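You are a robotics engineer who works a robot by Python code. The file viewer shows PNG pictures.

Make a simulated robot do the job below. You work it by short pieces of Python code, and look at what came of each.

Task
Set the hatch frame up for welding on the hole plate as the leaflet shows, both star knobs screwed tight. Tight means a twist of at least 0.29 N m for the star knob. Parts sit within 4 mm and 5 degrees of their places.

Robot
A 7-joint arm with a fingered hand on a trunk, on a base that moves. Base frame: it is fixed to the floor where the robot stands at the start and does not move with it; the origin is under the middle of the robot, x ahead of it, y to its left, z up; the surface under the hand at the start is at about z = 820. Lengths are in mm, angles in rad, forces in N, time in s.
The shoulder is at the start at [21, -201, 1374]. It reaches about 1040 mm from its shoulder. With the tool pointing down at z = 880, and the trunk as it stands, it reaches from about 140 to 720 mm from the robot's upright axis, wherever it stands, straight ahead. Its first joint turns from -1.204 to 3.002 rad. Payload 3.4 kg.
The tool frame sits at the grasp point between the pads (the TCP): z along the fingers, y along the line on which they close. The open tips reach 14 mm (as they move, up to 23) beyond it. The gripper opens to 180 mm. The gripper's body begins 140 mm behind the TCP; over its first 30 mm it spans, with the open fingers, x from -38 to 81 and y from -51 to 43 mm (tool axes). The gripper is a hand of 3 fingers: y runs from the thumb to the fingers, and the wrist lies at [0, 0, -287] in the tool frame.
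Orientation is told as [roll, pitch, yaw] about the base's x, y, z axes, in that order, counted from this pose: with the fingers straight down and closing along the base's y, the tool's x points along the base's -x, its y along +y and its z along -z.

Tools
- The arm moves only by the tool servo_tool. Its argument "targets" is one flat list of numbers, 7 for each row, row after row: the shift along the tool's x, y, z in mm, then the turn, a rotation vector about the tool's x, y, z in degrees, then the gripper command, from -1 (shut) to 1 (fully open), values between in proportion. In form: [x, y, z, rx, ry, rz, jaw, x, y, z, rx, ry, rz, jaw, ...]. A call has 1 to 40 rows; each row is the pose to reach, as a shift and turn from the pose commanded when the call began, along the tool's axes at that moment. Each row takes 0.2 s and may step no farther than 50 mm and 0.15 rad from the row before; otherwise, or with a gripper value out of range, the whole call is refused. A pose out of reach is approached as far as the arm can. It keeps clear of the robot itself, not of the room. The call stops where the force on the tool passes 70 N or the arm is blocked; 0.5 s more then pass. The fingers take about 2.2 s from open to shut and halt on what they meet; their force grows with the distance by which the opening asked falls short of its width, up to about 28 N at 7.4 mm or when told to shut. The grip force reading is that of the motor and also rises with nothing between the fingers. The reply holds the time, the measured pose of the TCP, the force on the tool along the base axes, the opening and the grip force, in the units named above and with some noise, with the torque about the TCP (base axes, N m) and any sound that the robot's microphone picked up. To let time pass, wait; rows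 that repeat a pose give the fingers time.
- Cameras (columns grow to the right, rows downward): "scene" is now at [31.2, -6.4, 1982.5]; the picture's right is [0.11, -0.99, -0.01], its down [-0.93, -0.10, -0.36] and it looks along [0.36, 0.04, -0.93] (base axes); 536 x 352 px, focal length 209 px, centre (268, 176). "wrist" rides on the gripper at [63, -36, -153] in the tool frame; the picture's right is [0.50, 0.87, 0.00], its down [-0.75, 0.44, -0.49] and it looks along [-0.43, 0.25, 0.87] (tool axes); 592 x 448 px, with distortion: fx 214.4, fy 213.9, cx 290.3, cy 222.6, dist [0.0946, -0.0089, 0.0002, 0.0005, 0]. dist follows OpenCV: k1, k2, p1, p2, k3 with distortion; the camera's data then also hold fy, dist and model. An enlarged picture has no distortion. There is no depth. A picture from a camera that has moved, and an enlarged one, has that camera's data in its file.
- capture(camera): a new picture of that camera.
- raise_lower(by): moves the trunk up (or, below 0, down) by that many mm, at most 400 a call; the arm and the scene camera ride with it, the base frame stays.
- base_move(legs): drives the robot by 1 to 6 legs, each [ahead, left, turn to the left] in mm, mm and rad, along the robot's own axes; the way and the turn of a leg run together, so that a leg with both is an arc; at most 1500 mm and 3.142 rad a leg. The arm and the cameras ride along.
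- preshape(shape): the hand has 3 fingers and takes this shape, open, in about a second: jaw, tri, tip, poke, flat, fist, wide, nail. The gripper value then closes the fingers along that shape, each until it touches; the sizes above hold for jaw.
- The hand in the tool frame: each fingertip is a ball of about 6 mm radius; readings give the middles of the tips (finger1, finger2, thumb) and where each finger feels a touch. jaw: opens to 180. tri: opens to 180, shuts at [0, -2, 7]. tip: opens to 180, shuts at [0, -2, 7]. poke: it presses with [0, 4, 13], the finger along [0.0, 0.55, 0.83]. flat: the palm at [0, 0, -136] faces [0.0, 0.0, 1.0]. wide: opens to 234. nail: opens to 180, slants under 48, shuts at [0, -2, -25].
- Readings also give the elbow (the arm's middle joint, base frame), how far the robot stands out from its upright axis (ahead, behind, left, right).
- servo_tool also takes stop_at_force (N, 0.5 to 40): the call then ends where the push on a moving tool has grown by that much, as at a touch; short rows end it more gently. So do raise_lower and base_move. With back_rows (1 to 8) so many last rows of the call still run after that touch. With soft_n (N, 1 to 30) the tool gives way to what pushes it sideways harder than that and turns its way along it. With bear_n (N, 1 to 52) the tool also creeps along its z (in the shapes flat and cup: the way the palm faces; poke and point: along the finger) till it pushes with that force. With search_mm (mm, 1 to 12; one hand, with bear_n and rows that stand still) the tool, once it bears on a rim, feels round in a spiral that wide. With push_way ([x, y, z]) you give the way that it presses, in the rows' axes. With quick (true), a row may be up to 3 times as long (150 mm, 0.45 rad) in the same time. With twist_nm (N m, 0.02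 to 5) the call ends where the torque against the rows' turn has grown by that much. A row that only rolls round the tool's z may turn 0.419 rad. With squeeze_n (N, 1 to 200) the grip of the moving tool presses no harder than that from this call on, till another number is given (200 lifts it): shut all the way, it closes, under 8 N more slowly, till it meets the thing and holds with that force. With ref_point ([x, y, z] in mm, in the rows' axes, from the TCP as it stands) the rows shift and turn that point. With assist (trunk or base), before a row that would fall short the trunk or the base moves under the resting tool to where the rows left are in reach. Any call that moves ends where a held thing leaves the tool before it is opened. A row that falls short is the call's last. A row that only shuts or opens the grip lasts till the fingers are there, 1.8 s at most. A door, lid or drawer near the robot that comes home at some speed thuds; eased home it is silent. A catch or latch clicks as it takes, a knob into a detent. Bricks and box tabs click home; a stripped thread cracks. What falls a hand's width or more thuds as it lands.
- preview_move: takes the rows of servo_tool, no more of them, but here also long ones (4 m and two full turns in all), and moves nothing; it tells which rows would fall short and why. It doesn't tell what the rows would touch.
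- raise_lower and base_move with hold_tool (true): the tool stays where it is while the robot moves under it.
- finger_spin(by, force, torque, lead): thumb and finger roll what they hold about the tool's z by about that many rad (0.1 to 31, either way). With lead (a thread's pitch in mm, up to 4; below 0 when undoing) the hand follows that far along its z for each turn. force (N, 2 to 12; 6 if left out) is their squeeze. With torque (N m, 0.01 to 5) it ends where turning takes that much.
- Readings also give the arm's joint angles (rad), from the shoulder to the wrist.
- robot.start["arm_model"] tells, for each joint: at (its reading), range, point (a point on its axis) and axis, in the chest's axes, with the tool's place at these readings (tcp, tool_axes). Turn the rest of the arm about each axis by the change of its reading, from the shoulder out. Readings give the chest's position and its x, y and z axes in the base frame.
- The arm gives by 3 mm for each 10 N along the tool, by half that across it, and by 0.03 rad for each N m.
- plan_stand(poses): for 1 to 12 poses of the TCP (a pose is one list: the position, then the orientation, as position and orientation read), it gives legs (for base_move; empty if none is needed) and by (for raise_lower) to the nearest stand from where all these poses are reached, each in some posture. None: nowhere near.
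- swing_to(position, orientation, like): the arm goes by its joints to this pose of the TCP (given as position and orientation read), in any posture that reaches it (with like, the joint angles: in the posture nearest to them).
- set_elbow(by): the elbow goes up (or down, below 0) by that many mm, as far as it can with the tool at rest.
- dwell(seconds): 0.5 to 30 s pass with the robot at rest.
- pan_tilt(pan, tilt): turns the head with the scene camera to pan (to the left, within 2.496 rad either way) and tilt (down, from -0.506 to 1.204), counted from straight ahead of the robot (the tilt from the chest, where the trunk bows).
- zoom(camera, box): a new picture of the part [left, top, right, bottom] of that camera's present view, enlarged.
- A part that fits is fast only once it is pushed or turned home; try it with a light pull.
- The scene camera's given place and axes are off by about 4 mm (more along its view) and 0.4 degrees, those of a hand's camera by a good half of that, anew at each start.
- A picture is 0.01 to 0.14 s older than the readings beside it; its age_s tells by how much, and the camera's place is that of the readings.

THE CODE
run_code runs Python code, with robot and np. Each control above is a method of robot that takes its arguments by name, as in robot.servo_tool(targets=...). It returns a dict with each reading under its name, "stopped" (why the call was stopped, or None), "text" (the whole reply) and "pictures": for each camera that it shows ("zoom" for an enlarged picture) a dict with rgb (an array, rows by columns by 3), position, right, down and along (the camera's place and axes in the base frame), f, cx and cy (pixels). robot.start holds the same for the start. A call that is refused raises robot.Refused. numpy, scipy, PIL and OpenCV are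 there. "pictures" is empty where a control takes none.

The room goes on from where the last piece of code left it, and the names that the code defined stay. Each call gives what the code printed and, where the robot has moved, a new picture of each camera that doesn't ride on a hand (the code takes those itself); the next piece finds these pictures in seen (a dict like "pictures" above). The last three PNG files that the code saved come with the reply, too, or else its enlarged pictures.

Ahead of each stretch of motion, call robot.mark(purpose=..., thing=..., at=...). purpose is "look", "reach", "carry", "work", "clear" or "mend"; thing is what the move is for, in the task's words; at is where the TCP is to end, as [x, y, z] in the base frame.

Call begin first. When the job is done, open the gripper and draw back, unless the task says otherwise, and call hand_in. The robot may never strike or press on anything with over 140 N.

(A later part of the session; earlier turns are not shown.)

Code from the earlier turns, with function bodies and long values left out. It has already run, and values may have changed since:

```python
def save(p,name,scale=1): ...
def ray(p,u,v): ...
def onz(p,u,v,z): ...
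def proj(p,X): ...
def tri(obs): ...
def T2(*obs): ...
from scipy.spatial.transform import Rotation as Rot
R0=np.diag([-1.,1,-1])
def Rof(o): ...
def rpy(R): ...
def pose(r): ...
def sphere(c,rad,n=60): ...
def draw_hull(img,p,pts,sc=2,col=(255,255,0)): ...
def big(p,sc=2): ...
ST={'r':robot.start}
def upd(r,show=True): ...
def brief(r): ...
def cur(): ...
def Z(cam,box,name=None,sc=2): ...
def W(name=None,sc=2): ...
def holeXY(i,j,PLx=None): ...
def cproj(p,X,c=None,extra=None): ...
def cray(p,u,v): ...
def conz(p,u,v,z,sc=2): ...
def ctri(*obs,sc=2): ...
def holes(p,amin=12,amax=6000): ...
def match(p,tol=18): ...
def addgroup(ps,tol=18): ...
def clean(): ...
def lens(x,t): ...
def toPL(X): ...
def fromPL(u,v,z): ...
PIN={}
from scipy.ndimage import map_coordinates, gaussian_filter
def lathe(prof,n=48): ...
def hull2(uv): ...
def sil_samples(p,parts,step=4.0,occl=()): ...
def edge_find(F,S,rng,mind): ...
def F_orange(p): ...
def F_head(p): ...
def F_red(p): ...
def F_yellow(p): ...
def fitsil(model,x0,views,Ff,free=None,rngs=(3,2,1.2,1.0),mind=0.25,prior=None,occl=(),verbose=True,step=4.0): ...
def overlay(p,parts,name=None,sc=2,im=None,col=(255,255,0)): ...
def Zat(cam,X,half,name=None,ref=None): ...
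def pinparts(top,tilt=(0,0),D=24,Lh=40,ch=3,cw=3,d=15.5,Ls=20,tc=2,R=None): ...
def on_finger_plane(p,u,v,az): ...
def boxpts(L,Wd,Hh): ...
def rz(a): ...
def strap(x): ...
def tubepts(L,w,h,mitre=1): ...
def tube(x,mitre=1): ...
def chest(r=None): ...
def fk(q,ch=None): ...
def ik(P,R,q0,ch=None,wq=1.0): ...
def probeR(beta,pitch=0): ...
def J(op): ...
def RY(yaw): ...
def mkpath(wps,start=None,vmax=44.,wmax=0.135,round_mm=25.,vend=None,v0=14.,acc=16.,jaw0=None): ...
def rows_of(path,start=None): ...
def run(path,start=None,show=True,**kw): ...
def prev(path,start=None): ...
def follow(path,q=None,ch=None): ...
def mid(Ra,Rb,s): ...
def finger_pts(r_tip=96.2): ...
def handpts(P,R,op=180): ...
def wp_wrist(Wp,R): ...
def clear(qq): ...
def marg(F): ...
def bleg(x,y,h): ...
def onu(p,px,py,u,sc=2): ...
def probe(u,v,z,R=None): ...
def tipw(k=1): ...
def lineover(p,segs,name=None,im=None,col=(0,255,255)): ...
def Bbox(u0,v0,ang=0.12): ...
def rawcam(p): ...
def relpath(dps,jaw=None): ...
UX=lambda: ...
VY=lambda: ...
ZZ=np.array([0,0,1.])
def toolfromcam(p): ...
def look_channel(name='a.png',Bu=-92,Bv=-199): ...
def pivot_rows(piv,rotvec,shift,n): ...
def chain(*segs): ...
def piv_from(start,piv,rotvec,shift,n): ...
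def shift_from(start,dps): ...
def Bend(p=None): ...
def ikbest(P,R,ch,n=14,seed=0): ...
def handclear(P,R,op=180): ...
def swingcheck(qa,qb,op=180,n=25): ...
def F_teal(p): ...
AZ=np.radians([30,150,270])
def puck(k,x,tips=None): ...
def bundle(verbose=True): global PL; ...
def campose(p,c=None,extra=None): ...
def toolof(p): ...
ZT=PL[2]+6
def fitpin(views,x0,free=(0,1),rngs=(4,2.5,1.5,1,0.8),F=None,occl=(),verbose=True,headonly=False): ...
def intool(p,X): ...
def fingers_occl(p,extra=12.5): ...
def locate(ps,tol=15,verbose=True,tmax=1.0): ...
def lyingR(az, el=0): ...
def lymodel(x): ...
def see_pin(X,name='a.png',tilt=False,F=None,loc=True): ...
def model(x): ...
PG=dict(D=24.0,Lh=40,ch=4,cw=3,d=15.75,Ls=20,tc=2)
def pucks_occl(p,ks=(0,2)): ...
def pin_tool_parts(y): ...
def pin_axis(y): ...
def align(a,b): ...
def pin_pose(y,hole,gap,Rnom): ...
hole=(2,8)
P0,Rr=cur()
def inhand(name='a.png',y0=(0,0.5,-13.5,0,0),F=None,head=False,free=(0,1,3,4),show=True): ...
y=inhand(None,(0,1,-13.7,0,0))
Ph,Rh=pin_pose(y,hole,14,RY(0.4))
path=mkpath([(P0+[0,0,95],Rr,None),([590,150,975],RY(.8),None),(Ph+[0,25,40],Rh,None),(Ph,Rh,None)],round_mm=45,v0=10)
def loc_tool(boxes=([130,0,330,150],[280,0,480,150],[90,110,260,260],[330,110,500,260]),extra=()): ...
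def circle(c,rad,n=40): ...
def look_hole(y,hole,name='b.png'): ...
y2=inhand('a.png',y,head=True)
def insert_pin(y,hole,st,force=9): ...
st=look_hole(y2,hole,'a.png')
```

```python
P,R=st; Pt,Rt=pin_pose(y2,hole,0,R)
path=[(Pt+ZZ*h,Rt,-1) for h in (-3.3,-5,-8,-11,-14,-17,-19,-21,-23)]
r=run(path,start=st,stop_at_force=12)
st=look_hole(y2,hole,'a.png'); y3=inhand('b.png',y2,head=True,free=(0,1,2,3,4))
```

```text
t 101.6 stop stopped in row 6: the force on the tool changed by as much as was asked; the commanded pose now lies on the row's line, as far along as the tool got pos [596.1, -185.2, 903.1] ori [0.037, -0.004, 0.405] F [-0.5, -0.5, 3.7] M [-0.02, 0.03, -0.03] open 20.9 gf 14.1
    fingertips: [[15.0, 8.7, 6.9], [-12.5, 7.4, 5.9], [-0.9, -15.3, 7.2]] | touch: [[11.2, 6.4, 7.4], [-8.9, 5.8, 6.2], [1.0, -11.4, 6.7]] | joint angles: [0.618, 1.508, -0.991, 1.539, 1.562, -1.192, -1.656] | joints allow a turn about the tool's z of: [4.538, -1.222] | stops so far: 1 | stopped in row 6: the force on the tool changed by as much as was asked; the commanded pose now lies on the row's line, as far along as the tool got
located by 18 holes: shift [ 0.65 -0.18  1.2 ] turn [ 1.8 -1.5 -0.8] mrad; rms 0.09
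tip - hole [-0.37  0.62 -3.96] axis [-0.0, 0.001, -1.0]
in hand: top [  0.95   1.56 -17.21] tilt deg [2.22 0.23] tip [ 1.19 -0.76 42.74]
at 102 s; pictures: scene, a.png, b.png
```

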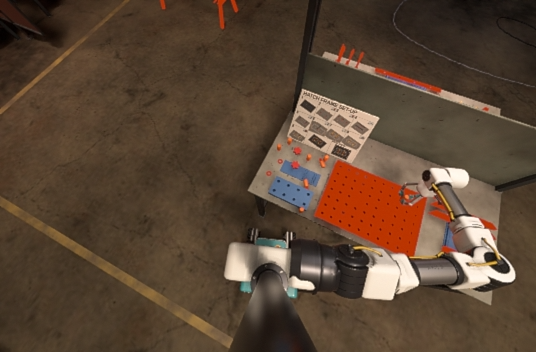

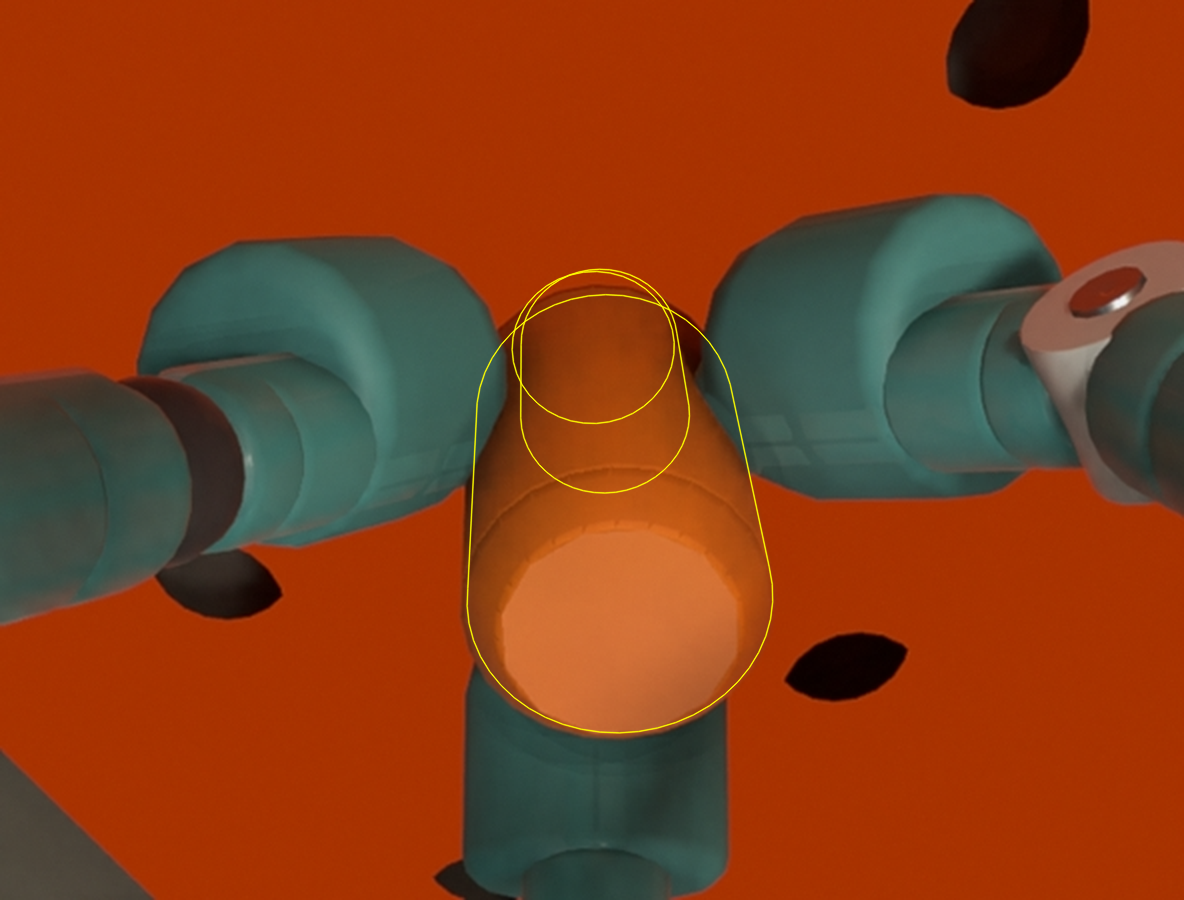

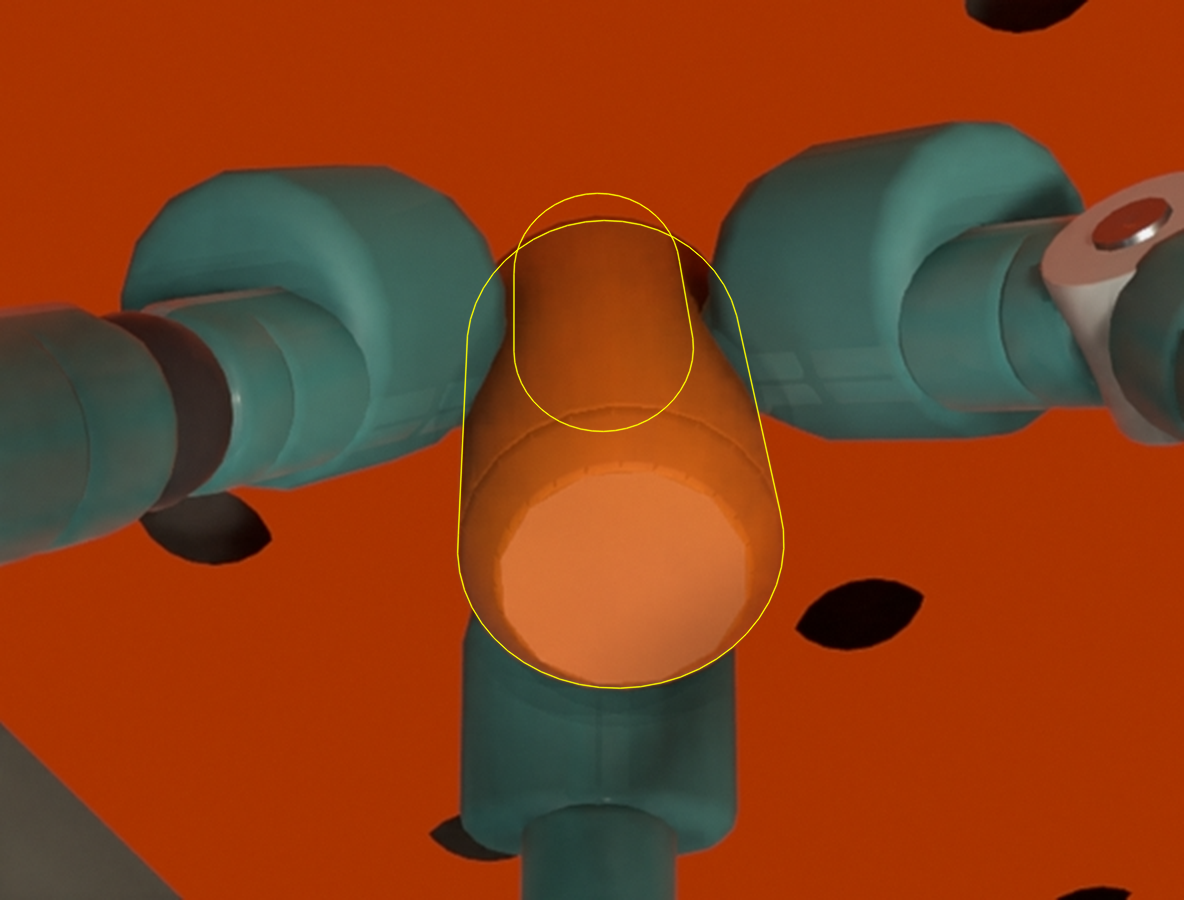

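```python
r=upd(robot.servo_tool(targets=[0,0,0,0,0,0,-1]*3,bear_n=20,search_mm=3,squeeze_n=200)); print(r['text'])
st=look_hole(y3,hole,'a.png'); y3=inhand('b.png',y3,head=True,free=(0,1,2,3,4))
```

```text
t 107.2 stop stopped in row 3: it sank and bears again, or is held from two sides; the commanded pose is now the measured one pos [597.4, -185.5, 882.2] ori [0.079, -0.007, 0.404] F [-3.0, 2.2, 4.4] M [0.03, 0.05, 0.02] open 22.2 gf 27.8
    mean force: [0.2, -0.74, 7.54] | fingertips: [[14.1, 10.1, 7.2], [-11.8, 8.0, 6.4], [0.4, -13.1, 4.3]] | touch: [[12.0, 8.0, 5.8], [-8.9, 7.0, 5.4], [-0.6, -10.0, 4.9]] | joint angles: [0.606, 1.457, -0.983, 1.449, 1.599, -1.189, -1.723] | joints allow a turn about the tool's z of: [4.712, -1.222] | the tool went since the first touch: [2.7, 0.1, -20.9] | stops so far: 1 | stopped in row 3: it sank and bears again, or is held from two sides; the commanded pose is now the measured one
t: 107.2
position: [597.4, -185.5, 882.2]
orientation: [0.079, -0.007, 0.404]
contact_force: [-3.0, 2.2, 4.4]
mean force: [0.2, -0.74, 7.54]
wrist_torque: [0.03, 0.05, 0.02]
opening: 22.2
gripper_force: 27.8
shape: jaw
fingertips: [[14.1, 10.1, 7.2], [-11.8, 8.0, 6.4], [0.4, -13.1, 4.3]]
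touch: [[12.0, 8.0, 5.8], [-8.9, 7.0, 5.4], [-0.6, -10.0, 4.9]]
joint angles: [0.606, 1.457, -0.983, 1.449, 1.599, -1.189, -1.723]
elbow: [260.1, -196.0, 1313.6]
joints allow a turn about the tool's z of: [4.712, -1.222]
the tool went since the first touch: [2.7, 0.1, -20.9]
trunk travel left (down, up): [-467.0, 76.0]
robot x, y, heading: [12.5, 332.1, 0.311]
stands out: [459.0, 287.0, 266.0, 748.0]
chest position: [15.7, 325.2, 1360.9]
chest axes: [[0.9523, 0.3052, -0.0038], [-0.3052, 0.9523, 0.0054], [0.0053, -0.0039, 1.0]]
head pan, tilt: [0.105, 1.201]
stops so far: 1
stopped in row 3: it sank and bears again, or is held from two sides; the commanded pose is now the measured one
located by 16 holes: shift [ 0.72 -0.2   1.26] turn [ 2.5 -1.  -0.2] mrad; rms 0.17
tip - hole [  1.19   0.68 -21.3 ] axis [-0.012, 0.036, -0.999]
in hand: top [  0.97   4.15 -17.32] tilt deg [3.96 0.13] tip [ 1.11  0.02 42.53]
at 107 s; pictures: scene, a.png, b.png
```

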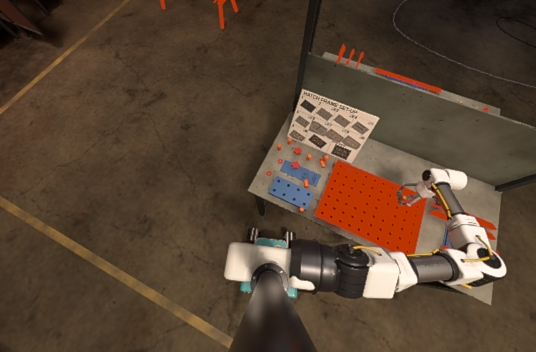

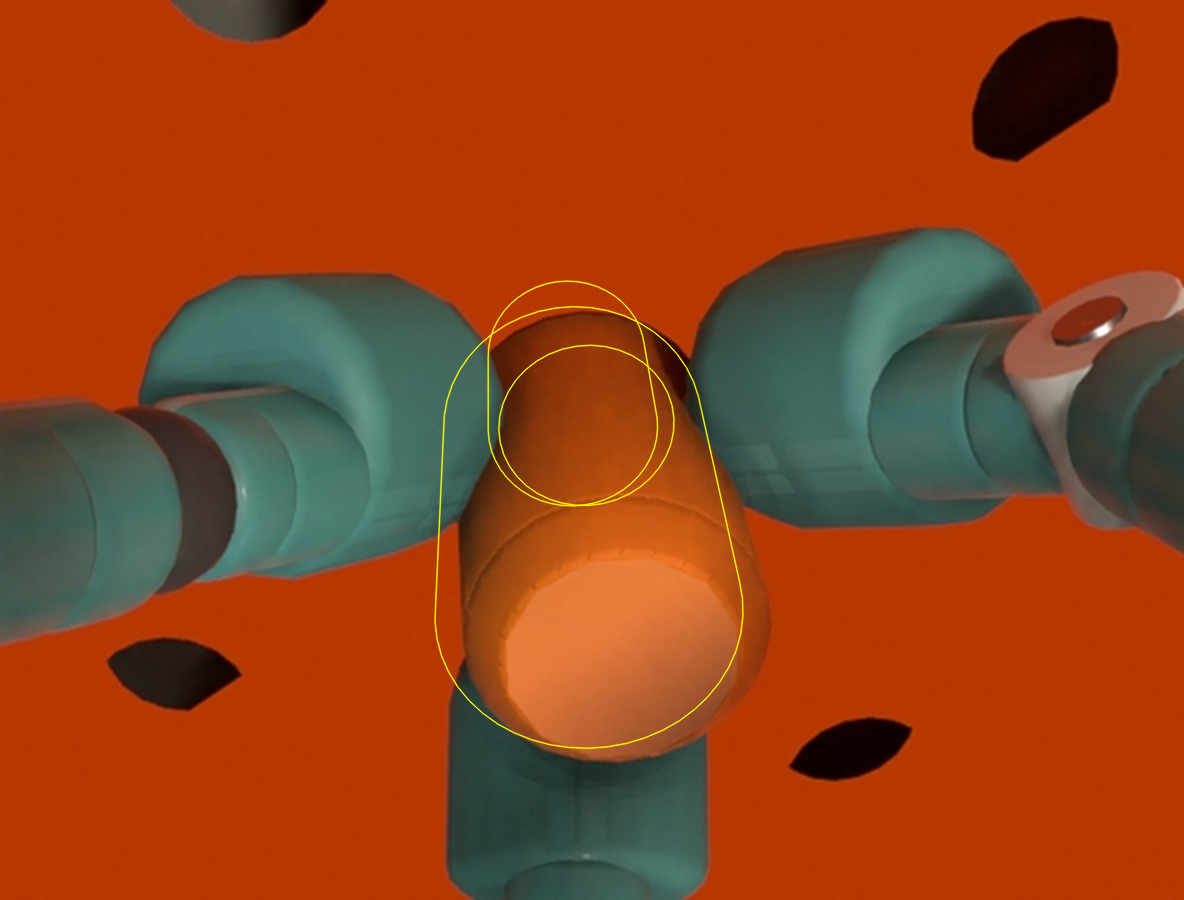

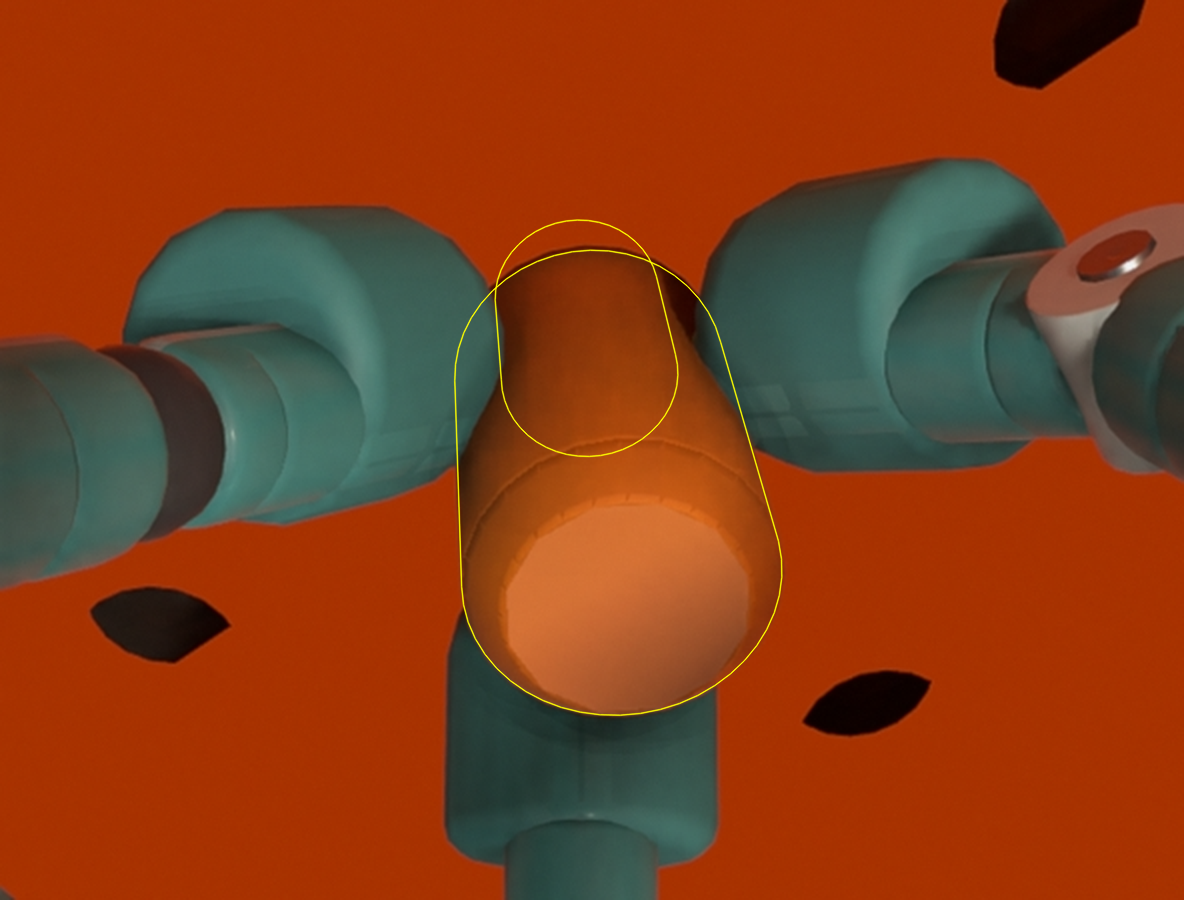

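```python
def release_and_go(wps,open_to=42,rise=52,**kw):
    """opens, rises straight, then flows on through wps"""
    P,R=cur()
    r=upd(robot.servo_tool(targets=[0,0,0,0,0,0,J(open_to)]),False); ST['jaw']=J(open_to)
    return P,R
def above_pin(P,Rg,via=(),h=46,op=40):
    P0,Rr=cur()
    return mkpath([(P0+[0,0,72],Rr,None)]+list(via)+[([P[0]-3,P[1]-8,P[2]+h+42],Rg,J(op)),([P[0],P[1],P[2]+h],Rg,J(op))],round_mm=36,v0=9,vend=5)
robot.mark(purpose='clear',thing='stop pin',at=[597,-185,955])
release_and_go(None)
P=PIN['p3']; Rg=RY(0.9)
robot.mark(purpose='reach',thing='stop pin',at=[float(P[0]),float(P[1]),866])
path=above_pin(P,Rg); r=run(path)
def see_pin(X,name='a.png',F=None):
    p=Zat('wrist',np.array(X)-[0,0,30],[26,26,50])
    x=fitpin([p],np.r_[X,0,0],free=(0,1),occl=pucks_occl(p),F=F,rngs=(5,3,2,1,.7))
    overlay(p,pinparts(x[:3],x[3:5],**PG),name); P,R=toolof(p)
    print('tool',P,rpy(R).round(3).tolist(),'pin top - TCP',x[:3]-P); return p,x
p,x=see_pin(P)
def check_pin(hole,name=None,cam='scene'):
    X=holeXY(*hole); X[2]=ZT+40; p=Zat(cam,X-[0,0,20],[60,60,60])
    overlay(p,pinparts(X,**PG)[:1],name); return p
check_pin((2,8),'b.png');
```

```text
t 113.3 stop None pos [635.7, 351.8, 925.4] ori [-0.001, -0.002, 0.898] F [0.0, 0.5, -0.4] M [0.04, 0.0, 0.02] open 41.0 gf 0.1
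    fingertips: [[22.9, 13.4, 7.0], [-21.9, 13.7, 7.5], [0.4, -26.8, 6.8]] | joint angles: [0.986, 0.6, -1.122, 1.669, 1.098, -1.693, -1.229] | joints allow a turn about the tool's z of: [4.538, -1.745] | stops so far: 1
fit [632.414, 350.507, 879.986, 0.0, 0.0] n [159] med 0.19
tool [634.21 350.92 925.04] [-0.0, -0.003, 0.897] pin top - TCP [ -1.8   -0.41 -45.06]
at 113 s; pictures: scene, a.png, b.png
```

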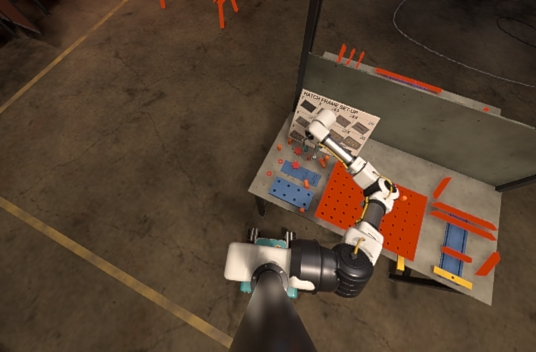

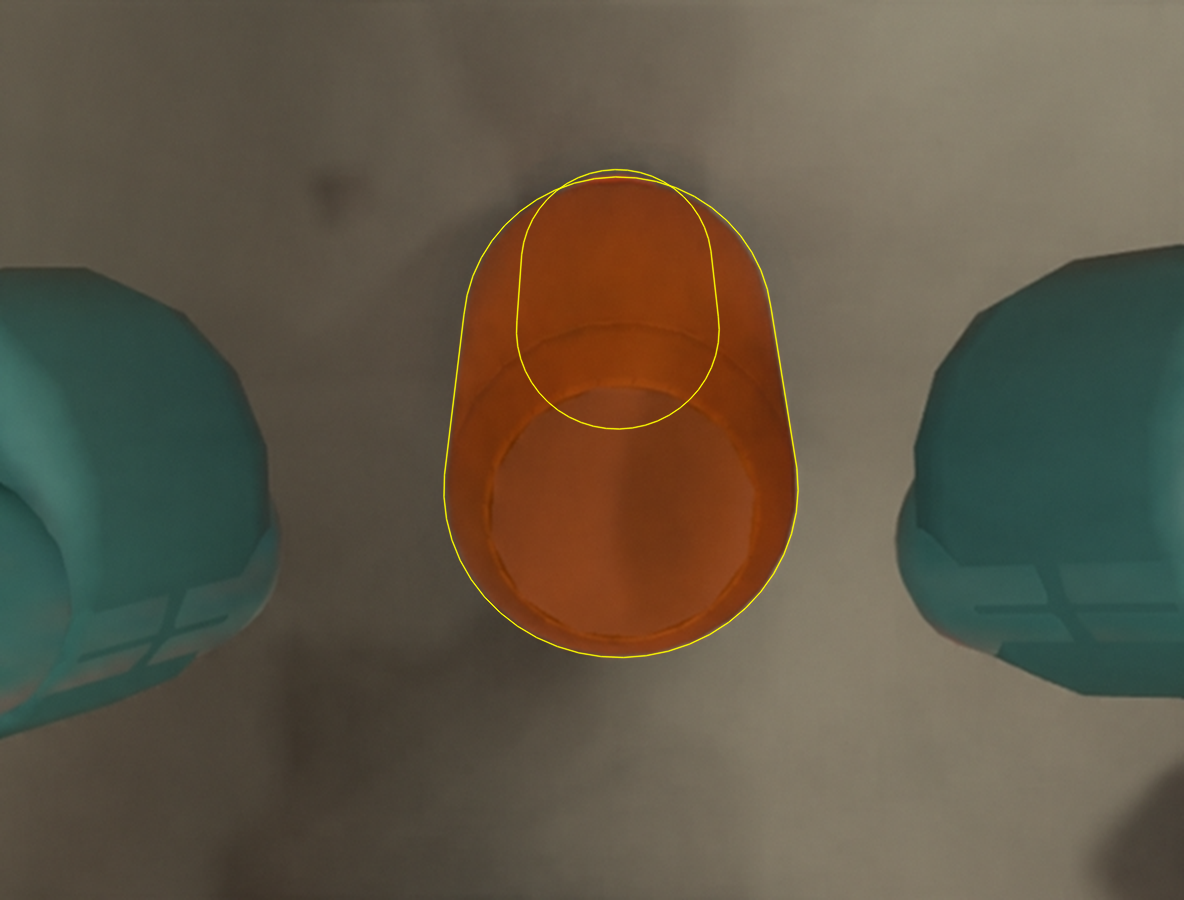

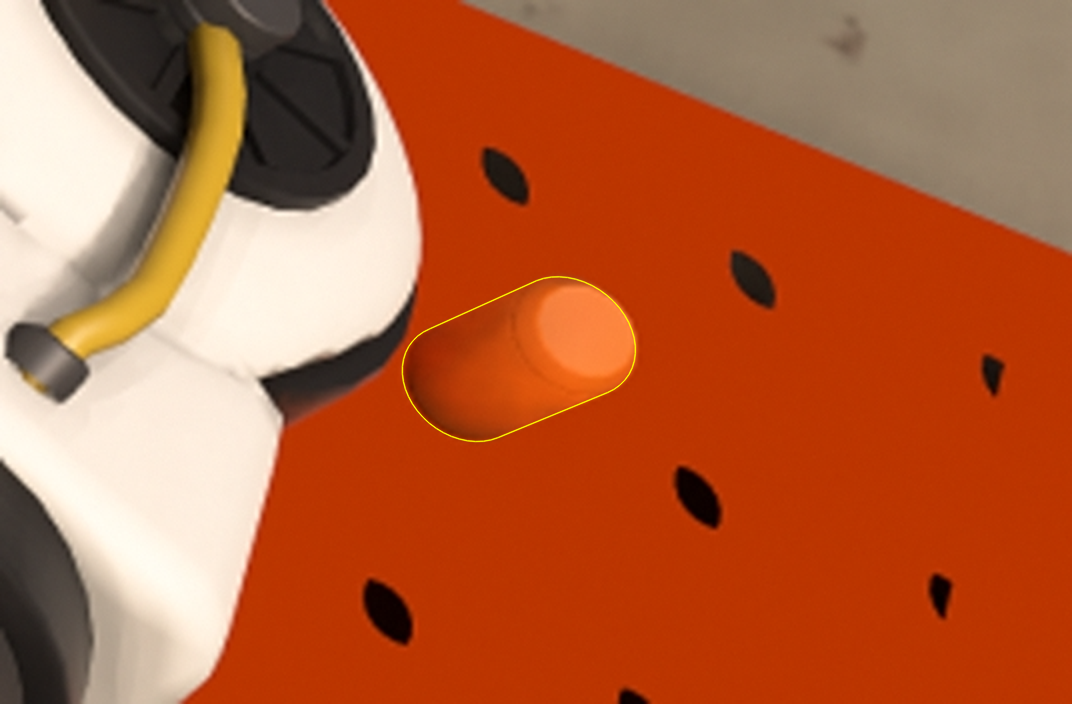

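```python
def see_pin(X,name='a.png',F=None):
    p=Zat('wrist',np.array(X)-[0,0,30],[26,26,50])
    x=fitpin([p],np.r_[X,0,0],free=(0,1),occl=pucks_occl(p),F=F,rngs=(5,3,2),verbose=False)
    x=fitpin([p],x,free=(0,1,2),occl=pucks_occl(p),F=F,rngs=(1.5,1,.7))
    overlay(p,pinparts(x[:3],x[3:5],**PG),name); P,R=toolof(p)
    print('tool',P,rpy(R).round(3).tolist(),'pin top - TCP',x[:3]-P); return p,x
def grab_pin(p,x,Rg,depth=14,op=35):
    top=x[:3]; st=toolof(p)
    path=mkpath([([top[0],top[1],top[2]+22],Rg,J(38)),([top[0],top[1],top[2]-depth],Rg,J(op))],start=st,vmax=18,v0=8,vend=4,round_mm=10)
    path+=[path[-1],(path[-1][0],Rg,-1)]
    r=run(path,start=st,squeeze_n=24)
    y=inhand(None,(0,.5,-depth,0,0),show=False); y=inhand('b.png',y,free=(0,1,2,3,4)); return y
def carry_pin(y,hole,yaw,via=(),gap=7,lift=100):
    Ph,Rh=pin_pose(y,hole,gap,RY(yaw)); P0,Rr=cur()
    robot.mark(purpose='carry',thing='stop pin',at=[float(v) for v in Ph-[0,0,20+gap]])
    d=P0-Ph; d[2]=0; d/=np.linalg.norm(d)
    path=mkpath([(P0+[0,0,lift],Rr,None)]+list(via)+[(Ph+d*14+[0,0,62],Rh,None),(Ph+[0,0,16],Rh,None),(Ph,Rh,None)],round_mm=36,v0=10,vend=3)
    return run(path+[path[-1]])
p,x=see_pin(P)
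y=grab_pin(p,x,Rg)
assert 18<ST['r']['opening']<26 and np.abs(y[:2]).max()<5
hole=(6,8); carry_pin(y,hole,0.3)
y2=inhand(None,y,head=True); st=look_hole(y2,hole,'c.png')
```

```text
fit [632.58, 351.781, 876.609, 0.0, 0.0] n [157] med 0.03
tool [634.21 350.92 925.04] [-0.0, -0.003, 0.897] pin top - TCP [ -1.63   0.86 -48.44]
t 116.0 stop None pos [633.9, 354.1, 862.8] ori [-0.001, -0.002, 0.898] F [-0.4, 0.5, -0.8] M [0.0, 0.02, 0.0] open 20.7 gf 17.1
    mean force: [0.06, -0.13, 0.12] | fingertips: [[14.3, 10.5, 6.7], [-11.0, 7.0, 6.8], [0.3, -13.8, 6.1]] | touch: [[13.1, 7.8, 6.8], [-8.1, 6.1, 7.0], [0.4, -10.8, 6.5]] | joint angles: [0.92, 0.567, -1.168, 1.578, 1.028, -1.585, -1.264] | joints allow a turn about the tool's z of: [5.236, -1.745] | stops so far: 1
in hand: top [  2.37   1.75 -15.57] tilt deg [ 1.8  -0.51] tip [ 1.84 -0.14 44.4 ]
t 121.7 stop None pos [400.6, -180.5, 915.9] ori [0.027, 0.012, 0.301] F [0.3, -0.3, -1.6] M [0.0, -0.02, -0.02] open 20.7 gf 24.0
    fingertips: [[15.9, 10.2, 6.8], [-9.9, 7.1, 5.7], [0.3, -13.8, 6.1]] | touch: [[14.2, 8.2, 7.2], [-6.2, 4.6, 6.1], [0.3, -10.6, 6.3]] | joint angles: [0.543, 1.984, -1.349, 2.135, 1.52, -0.75, -1.351] | joints allow a turn about the tool's z of: [4.363, -1.571] | stops so far: 1
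in hand: top [  4.41   1.11 -15.57] tilt deg [ 0.65 -2.29] tip [ 2.    0.44 44.38]
located by 15 holes: shift [1.08 0.72 0.69] turn [2.5 1.7 1. ] mrad; rms 0.09
tip - hole [ 1.84 -1.78 10.23] axis [0.019, 0.022, -1.0]
at 122 s; pictures: scene, a.png, b.png, c.png
```

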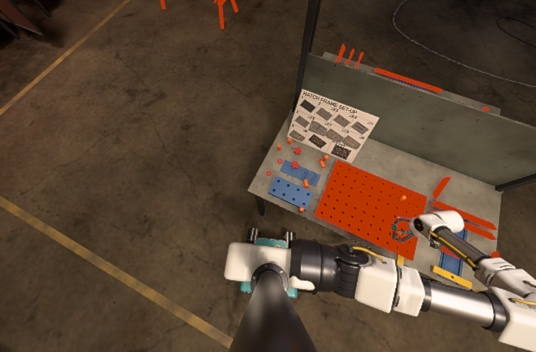

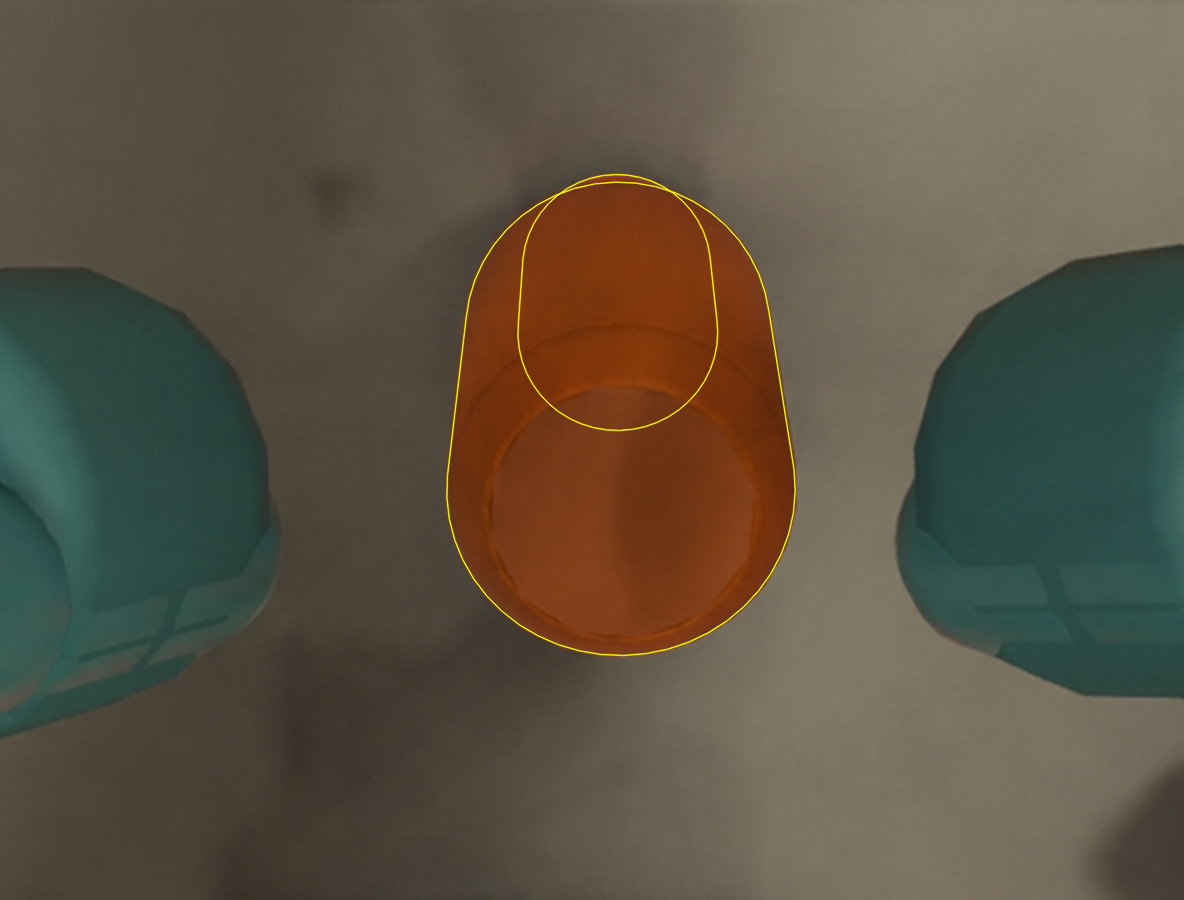

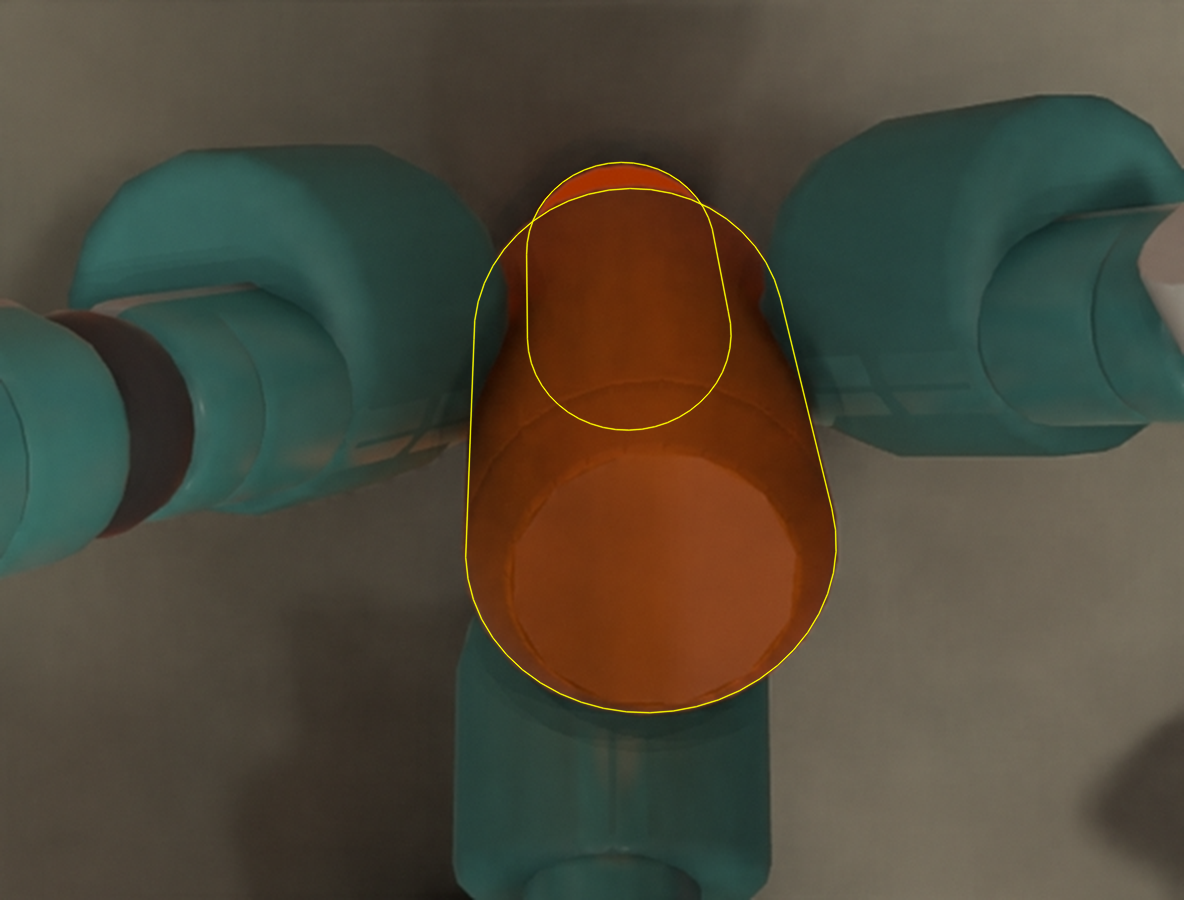

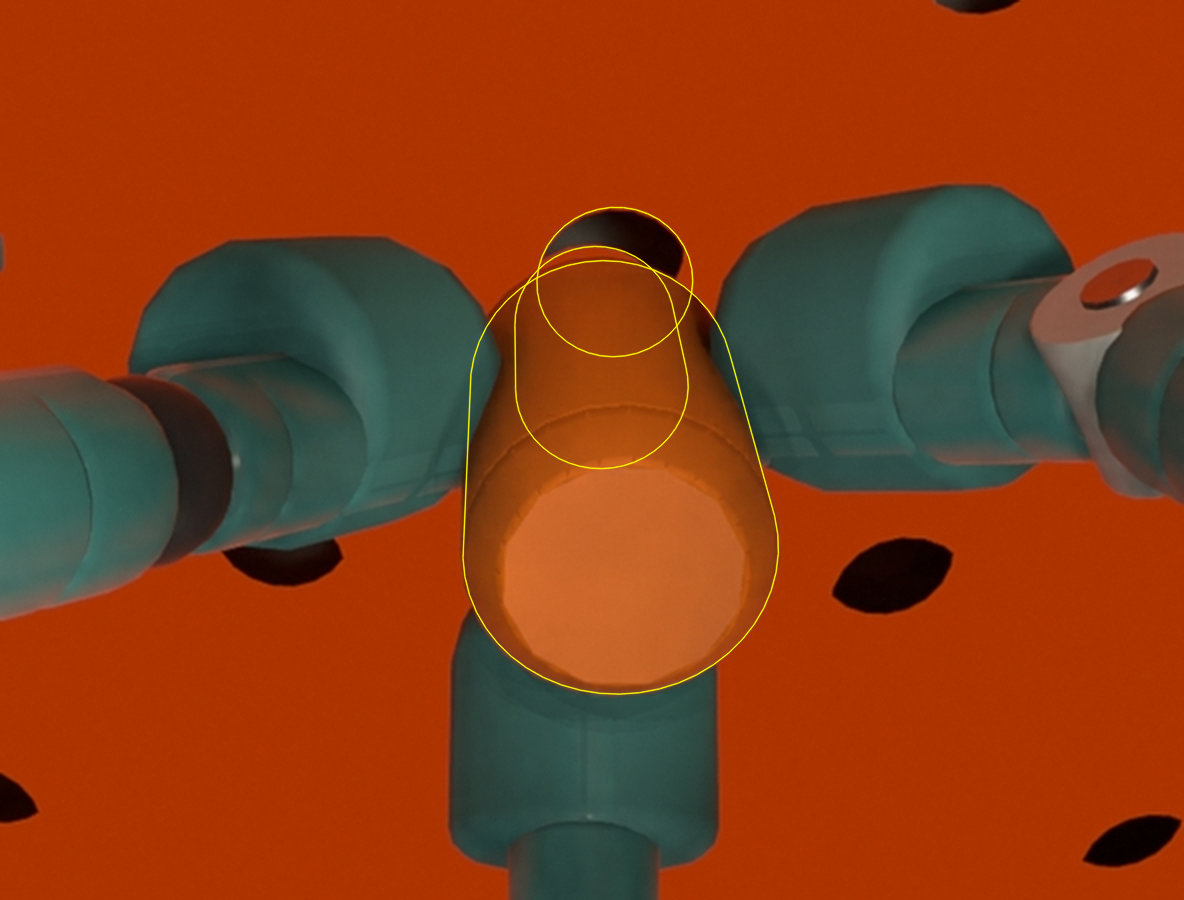

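```python
def edge_rgb(img,S,rng,mind=22):
    ts=np.arange(-rng-3,rng+3.01,0.5)
    U=S[:,6,None]+S[:,4,None]*ts-.5; V=S[:,7,None]+S[:,5,None]*ts-.5
    ok=(U.min(1)>0)&(V.min(1)>0)&(U.max(1)<img.shape[1]-1)&(V.max(1)<img.shape[0]-1)
    val=np.stack([map_coordinates(img[...,c],[V,U],order=1,mode='nearest') for c in range(3)],-1)
    g=np.linalg.norm(val[:,:-6]-val[:,6:],axis=2); tc=ts[3:-3]
    k=(g*np.exp(-(tc/(1.5*rng))**2)).argmax(1); gm=g[np.arange(len(g)),k]; off=np.zeros(len(g))
    for n in range(len(g)):
        lo,hi=max(0,k[n]-5),min(len(tc),k[n]+6); w=np.clip(g[n,lo:hi]-0.5*gm[n],0,None); off[n]=(w*tc[lo:hi]).sum()/max(w.sum(),1e-9)
    return off,ok&(gm>mind)&(np.abs(off)<rng-0.5)
_edge_find=edge_find
def edge_find(F,S,rng,mind): return edge_rgb(F,S,rng) if F.ndim==3 else _edge_find(F,S,rng,mind)
F_rgb=lambda p:p['rgb'].astype(float)
def inhand(name='a.png',y0=(0,0.5,-13.5,0,0),head=False,freez=True,show=True):
    P,R=cur(); p=Zat('wrist',P+R@[0,0,16],[25,25,52]); P,R=toolof(p)
    m1=lambda y:[a@R.T+P for a in pin_tool_parts(y)[:1 if head else 2]]; m2=lambda y:[a@R.T+P for a in pin_tool_parts(y)]
    oc=pucks_occl(p)
    y=fitsil(m1,y0,[p],F_head if head else F_orange,free=(0,1,3,4),occl=oc,rngs=(3,2,1.5,1),prior=(2,2,1,.03,.03),step=3,verbose=False)
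    y=fitsil(m2,y,[p],F_rgb,free=(0,1,2,3,4) if freez else (0,1,3,4),occl=oc,rngs=(.9,.7,.6),prior=(2,2,1,.03,.03),step=2,verbose=False)
    if name: overlay(p,m2(y),name)
    if show: print('in hand: top',y[:3],'tilt deg',np.degrees(y[3:5]),'tip',y[:3]+60*pin_axis(y))
    return y
def see_pin(X,name='a.png',F=None):
    p=Zat('wrist',np.array(X)-[0,0,30],[26,26,50])
    x=fitpin([p],np.r_[X,0,0],free=(0,1),occl=pucks_occl(p),F=F,rngs=(5,3,2,1),verbose=False)
    x=fitpin([p],x,free=(0,1,2),occl=pucks_occl(p),F=F_rgb,rngs=(.9,.7,.6))
    overlay(p,pinparts(x[:3],x[3:5],**PG),name); P,R=toolof(p)
    print('tool',P,rpy(R).round(3).tolist(),'pin top - TCP',x[:3]-P); return p,x
print('refit of the standing pin',fitpin([p],x,free=(0,1,2),occl=pucks_occl(p),F=F_rgb,rngs=(.9,.7,.6)))
y2=inhand('a.png',y2,head=True); st=look_hole(y2,hole,'b.png')
def to_rim(y,hole,st,gap=2.5):
    P,R=st; Pt,Rt=pin_pose(y,hole,gap,R); g=P[2]-Pt[2]
    return run([(Pt+ZZ*g*.55,mid(R,Rt,.8),-1),(Pt+ZZ*g*.15,Rt,-1),(Pt,Rt,-1),(Pt,Rt,-1)],start=st)
to_rim(y2,hole,st); st=look_hole(y2,hole,'c.png')
```

```text
fit [632.543, 351.473, 877.508, 0.0, 0.0] n [110] med 0.03
refit of the standing pin [632.54 351.47 877.51   0.     0.  ]
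in hand: top [  5.24   0.54 -17.37] tilt deg [ 0.59 -2.62] tip [ 2.49 -0.08 42.57]
located by 15 holes: shift [1.08 0.73 0.69] turn [2.5 1.7 1.1] mrad; rms 0.09
tip - hole [ 1.57 -2.45 12.04] axis [0.024, 0.024, -0.999]
t 123.2 stop None pos [399.2, -175.0, 907.2] ori [0.015, 0.039, 0.304] F [-0.1, -0.3, -2.3] M [-0.02, -0.01, -0.02] open 20.7 gf 24.1
    fingertips: [[15.9, 10.2, 6.8], [-9.9, 7.1, 5.7], [0.3, -13.8, 6.1]] | touch: [[14.2, 8.5, 7.5], [-6.8, 4.8, 5.9], [1.1, -10.7, 6.0]] | joint angles: [0.527, 1.955, -1.339, 2.135, 1.477, -0.775, -1.3] | joints allow a turn about the tool's z of: [4.189, -1.571] | stops so far: 1
located by 15 holes: shift [ 1.88 -0.27  0.14] turn [2.1 0.5 1. ] mrad; rms 0.09
tip - hole [0.1  2.07 2.96] axis [0.003, 0.007, -1.0]
at 123 s; pictures: scene, a.png, b.png, c.png
```

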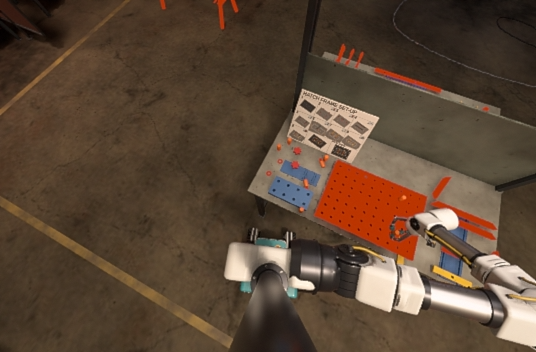

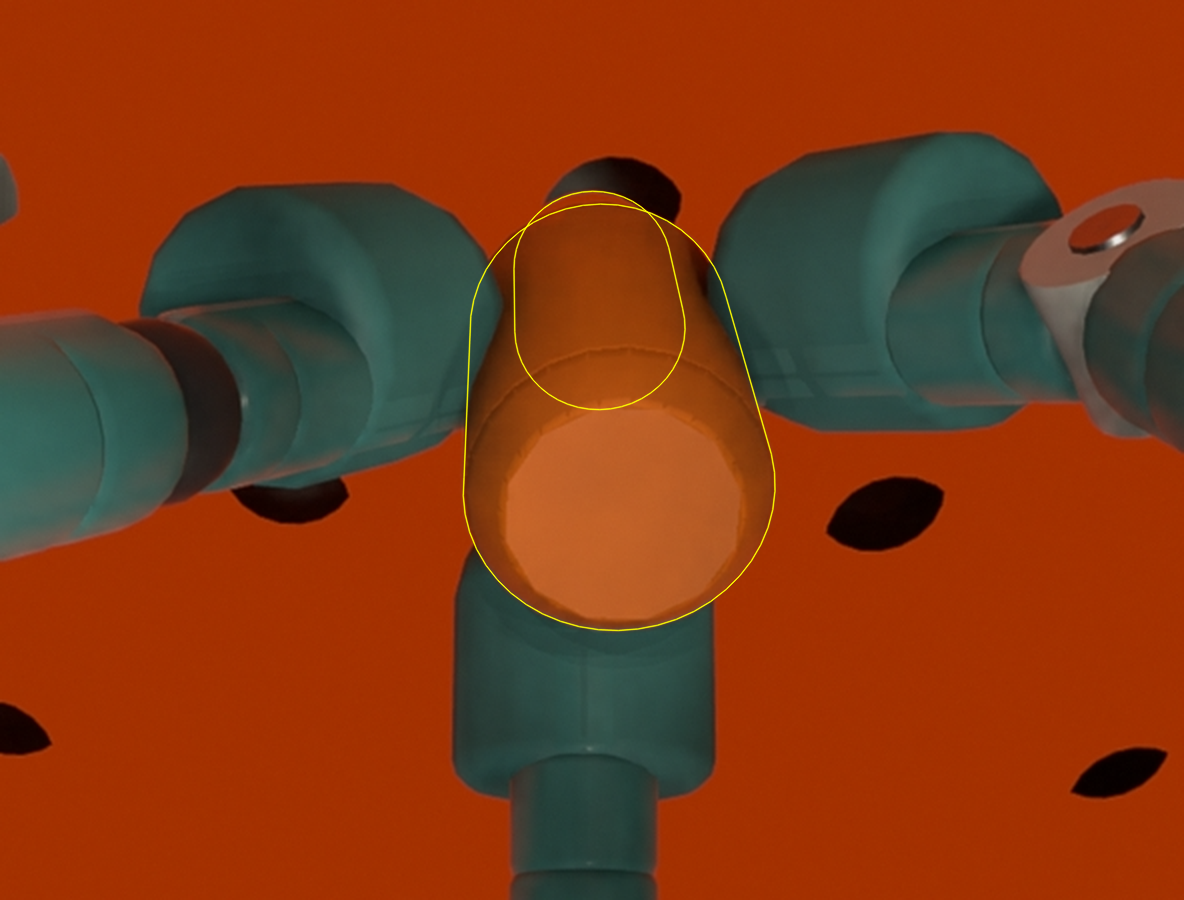

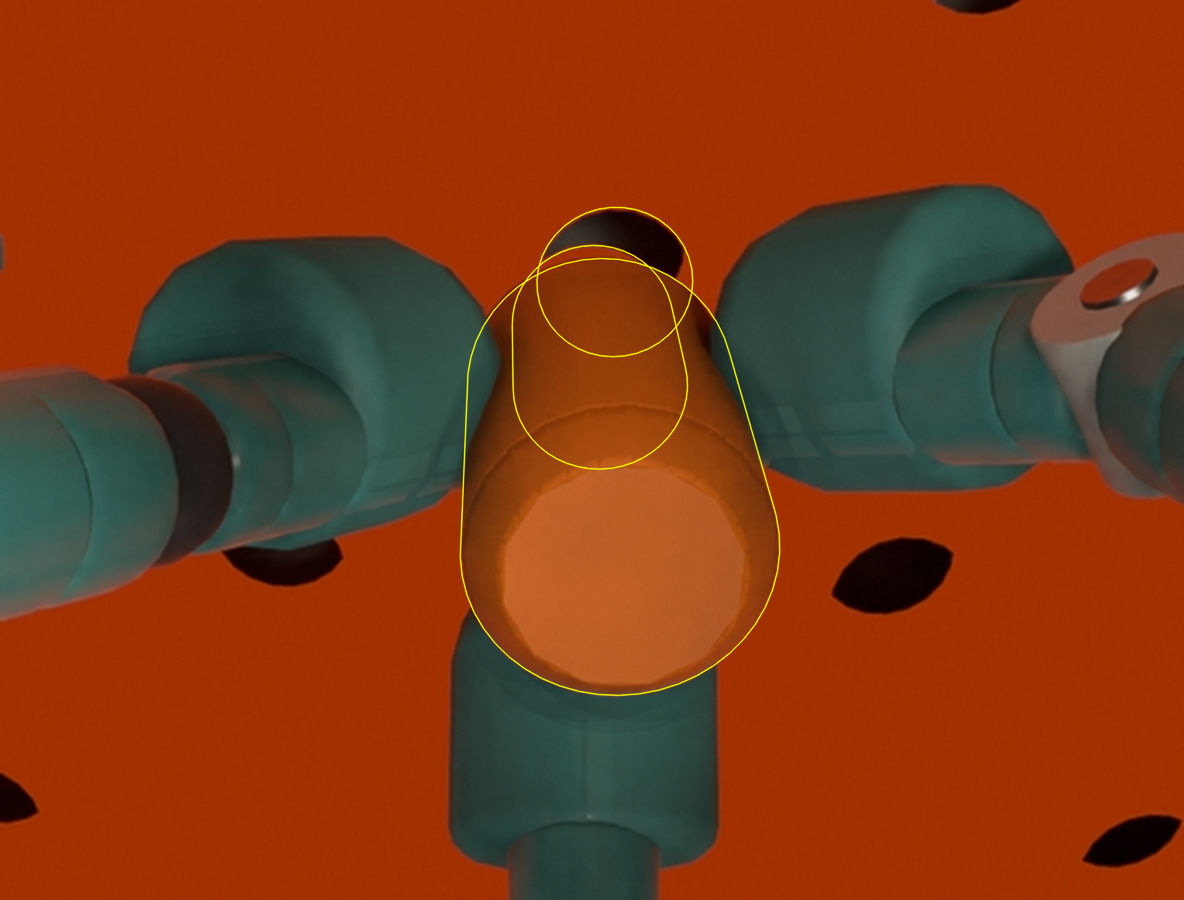

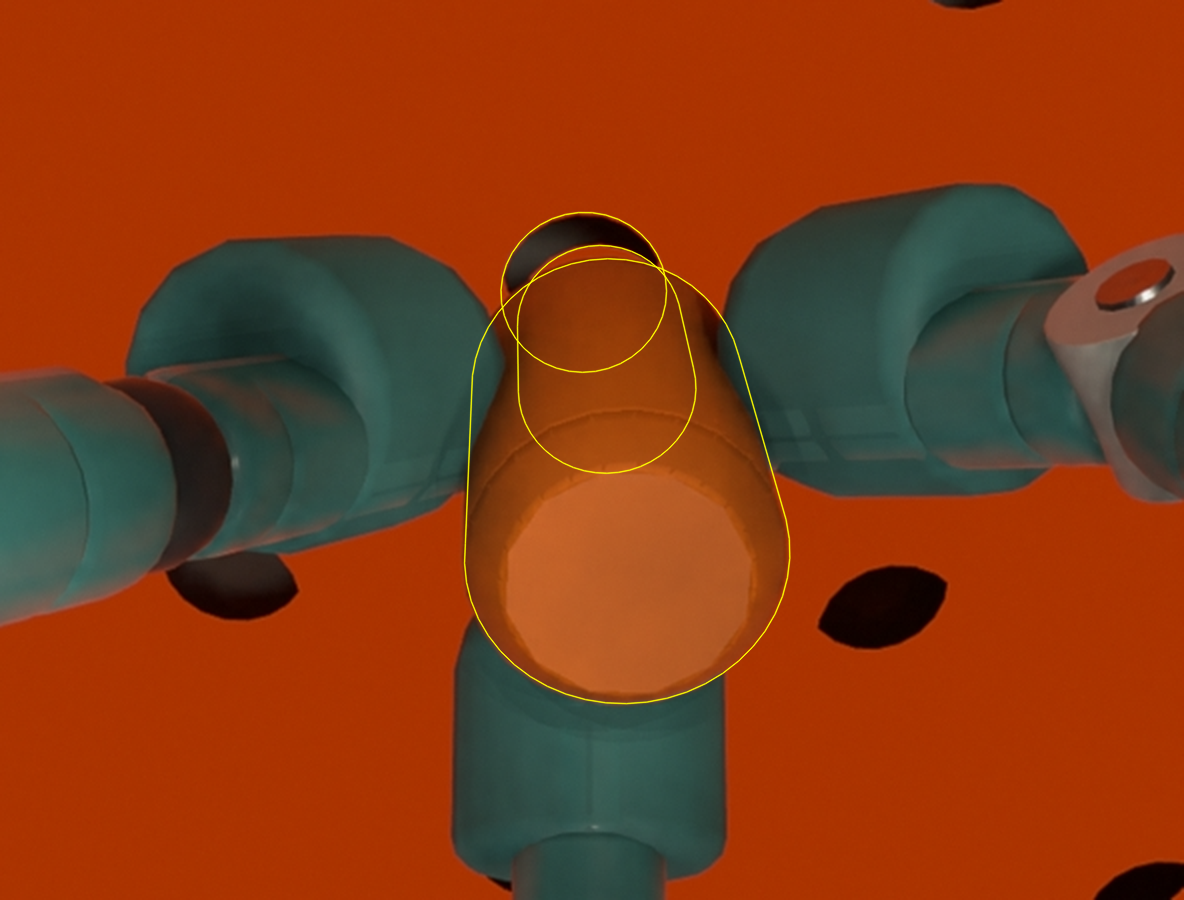

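```python
def bear_in(y,hole,st,gain=0.7,force=14):
    P,R=st; X=holeXY(*hole); X[2]=ZT; e=P+R@(y[:3]+60*pin_axis(y))-X; e[2]=0
    d=R.T@(-gain*e); row=[float(v) for v in d]+[0,0,0,-1]
    if np.linalg.norm(e)>0.6: upd(robot.servo_tool(targets=row),False)
    r=upd(robot.servo_tool(targets=[0,0,0,0,0,0,-1]*3,bear_n=force,search_mm=3,push_way=[float(v) for v in R.T@-ZZ])); return r
r=bear_in(y2,hole,st); st=look_hole(y2,hole,'a.png')
```

```text
t 142.9 stop None pos [399.4, -176.4, 883.3] ori [0.01, 0.041, 0.3] F [1.1, -1.3, 2.4] M [-0.06, -0.1, -0.02] open 21.3 gf 23.7
    mean force: [0.62, 0.07, 2.98] | fingertips: [[15.6, 8.6, 6.2], [-9.1, 6.1, 5.5], [0.3, -13.8, 6.1]] | touch: [[14.6, 7.2, 6.0], [-6.0, 4.4, 5.5], [1.4, -10.9, 6.3]] | joint angles: [0.48, 1.911, -1.347, 2.107, 1.422, -0.735, -1.26] | joints allow a turn about the tool's z of: [4.189, -1.745] | the tool went since the first touch: [0.1, 0.8, 0.0] | stops so far: 1
located by 12 holes: shift [ 0.53  0.12 -0.41] turn [2.5 0.9 2.3] mrad; rms 0.1
tip - hole [ -0.08   1.   -20.45] axis [0.003, 0.002, -1.0]
at 143 s; pictures: scene, a.png
```

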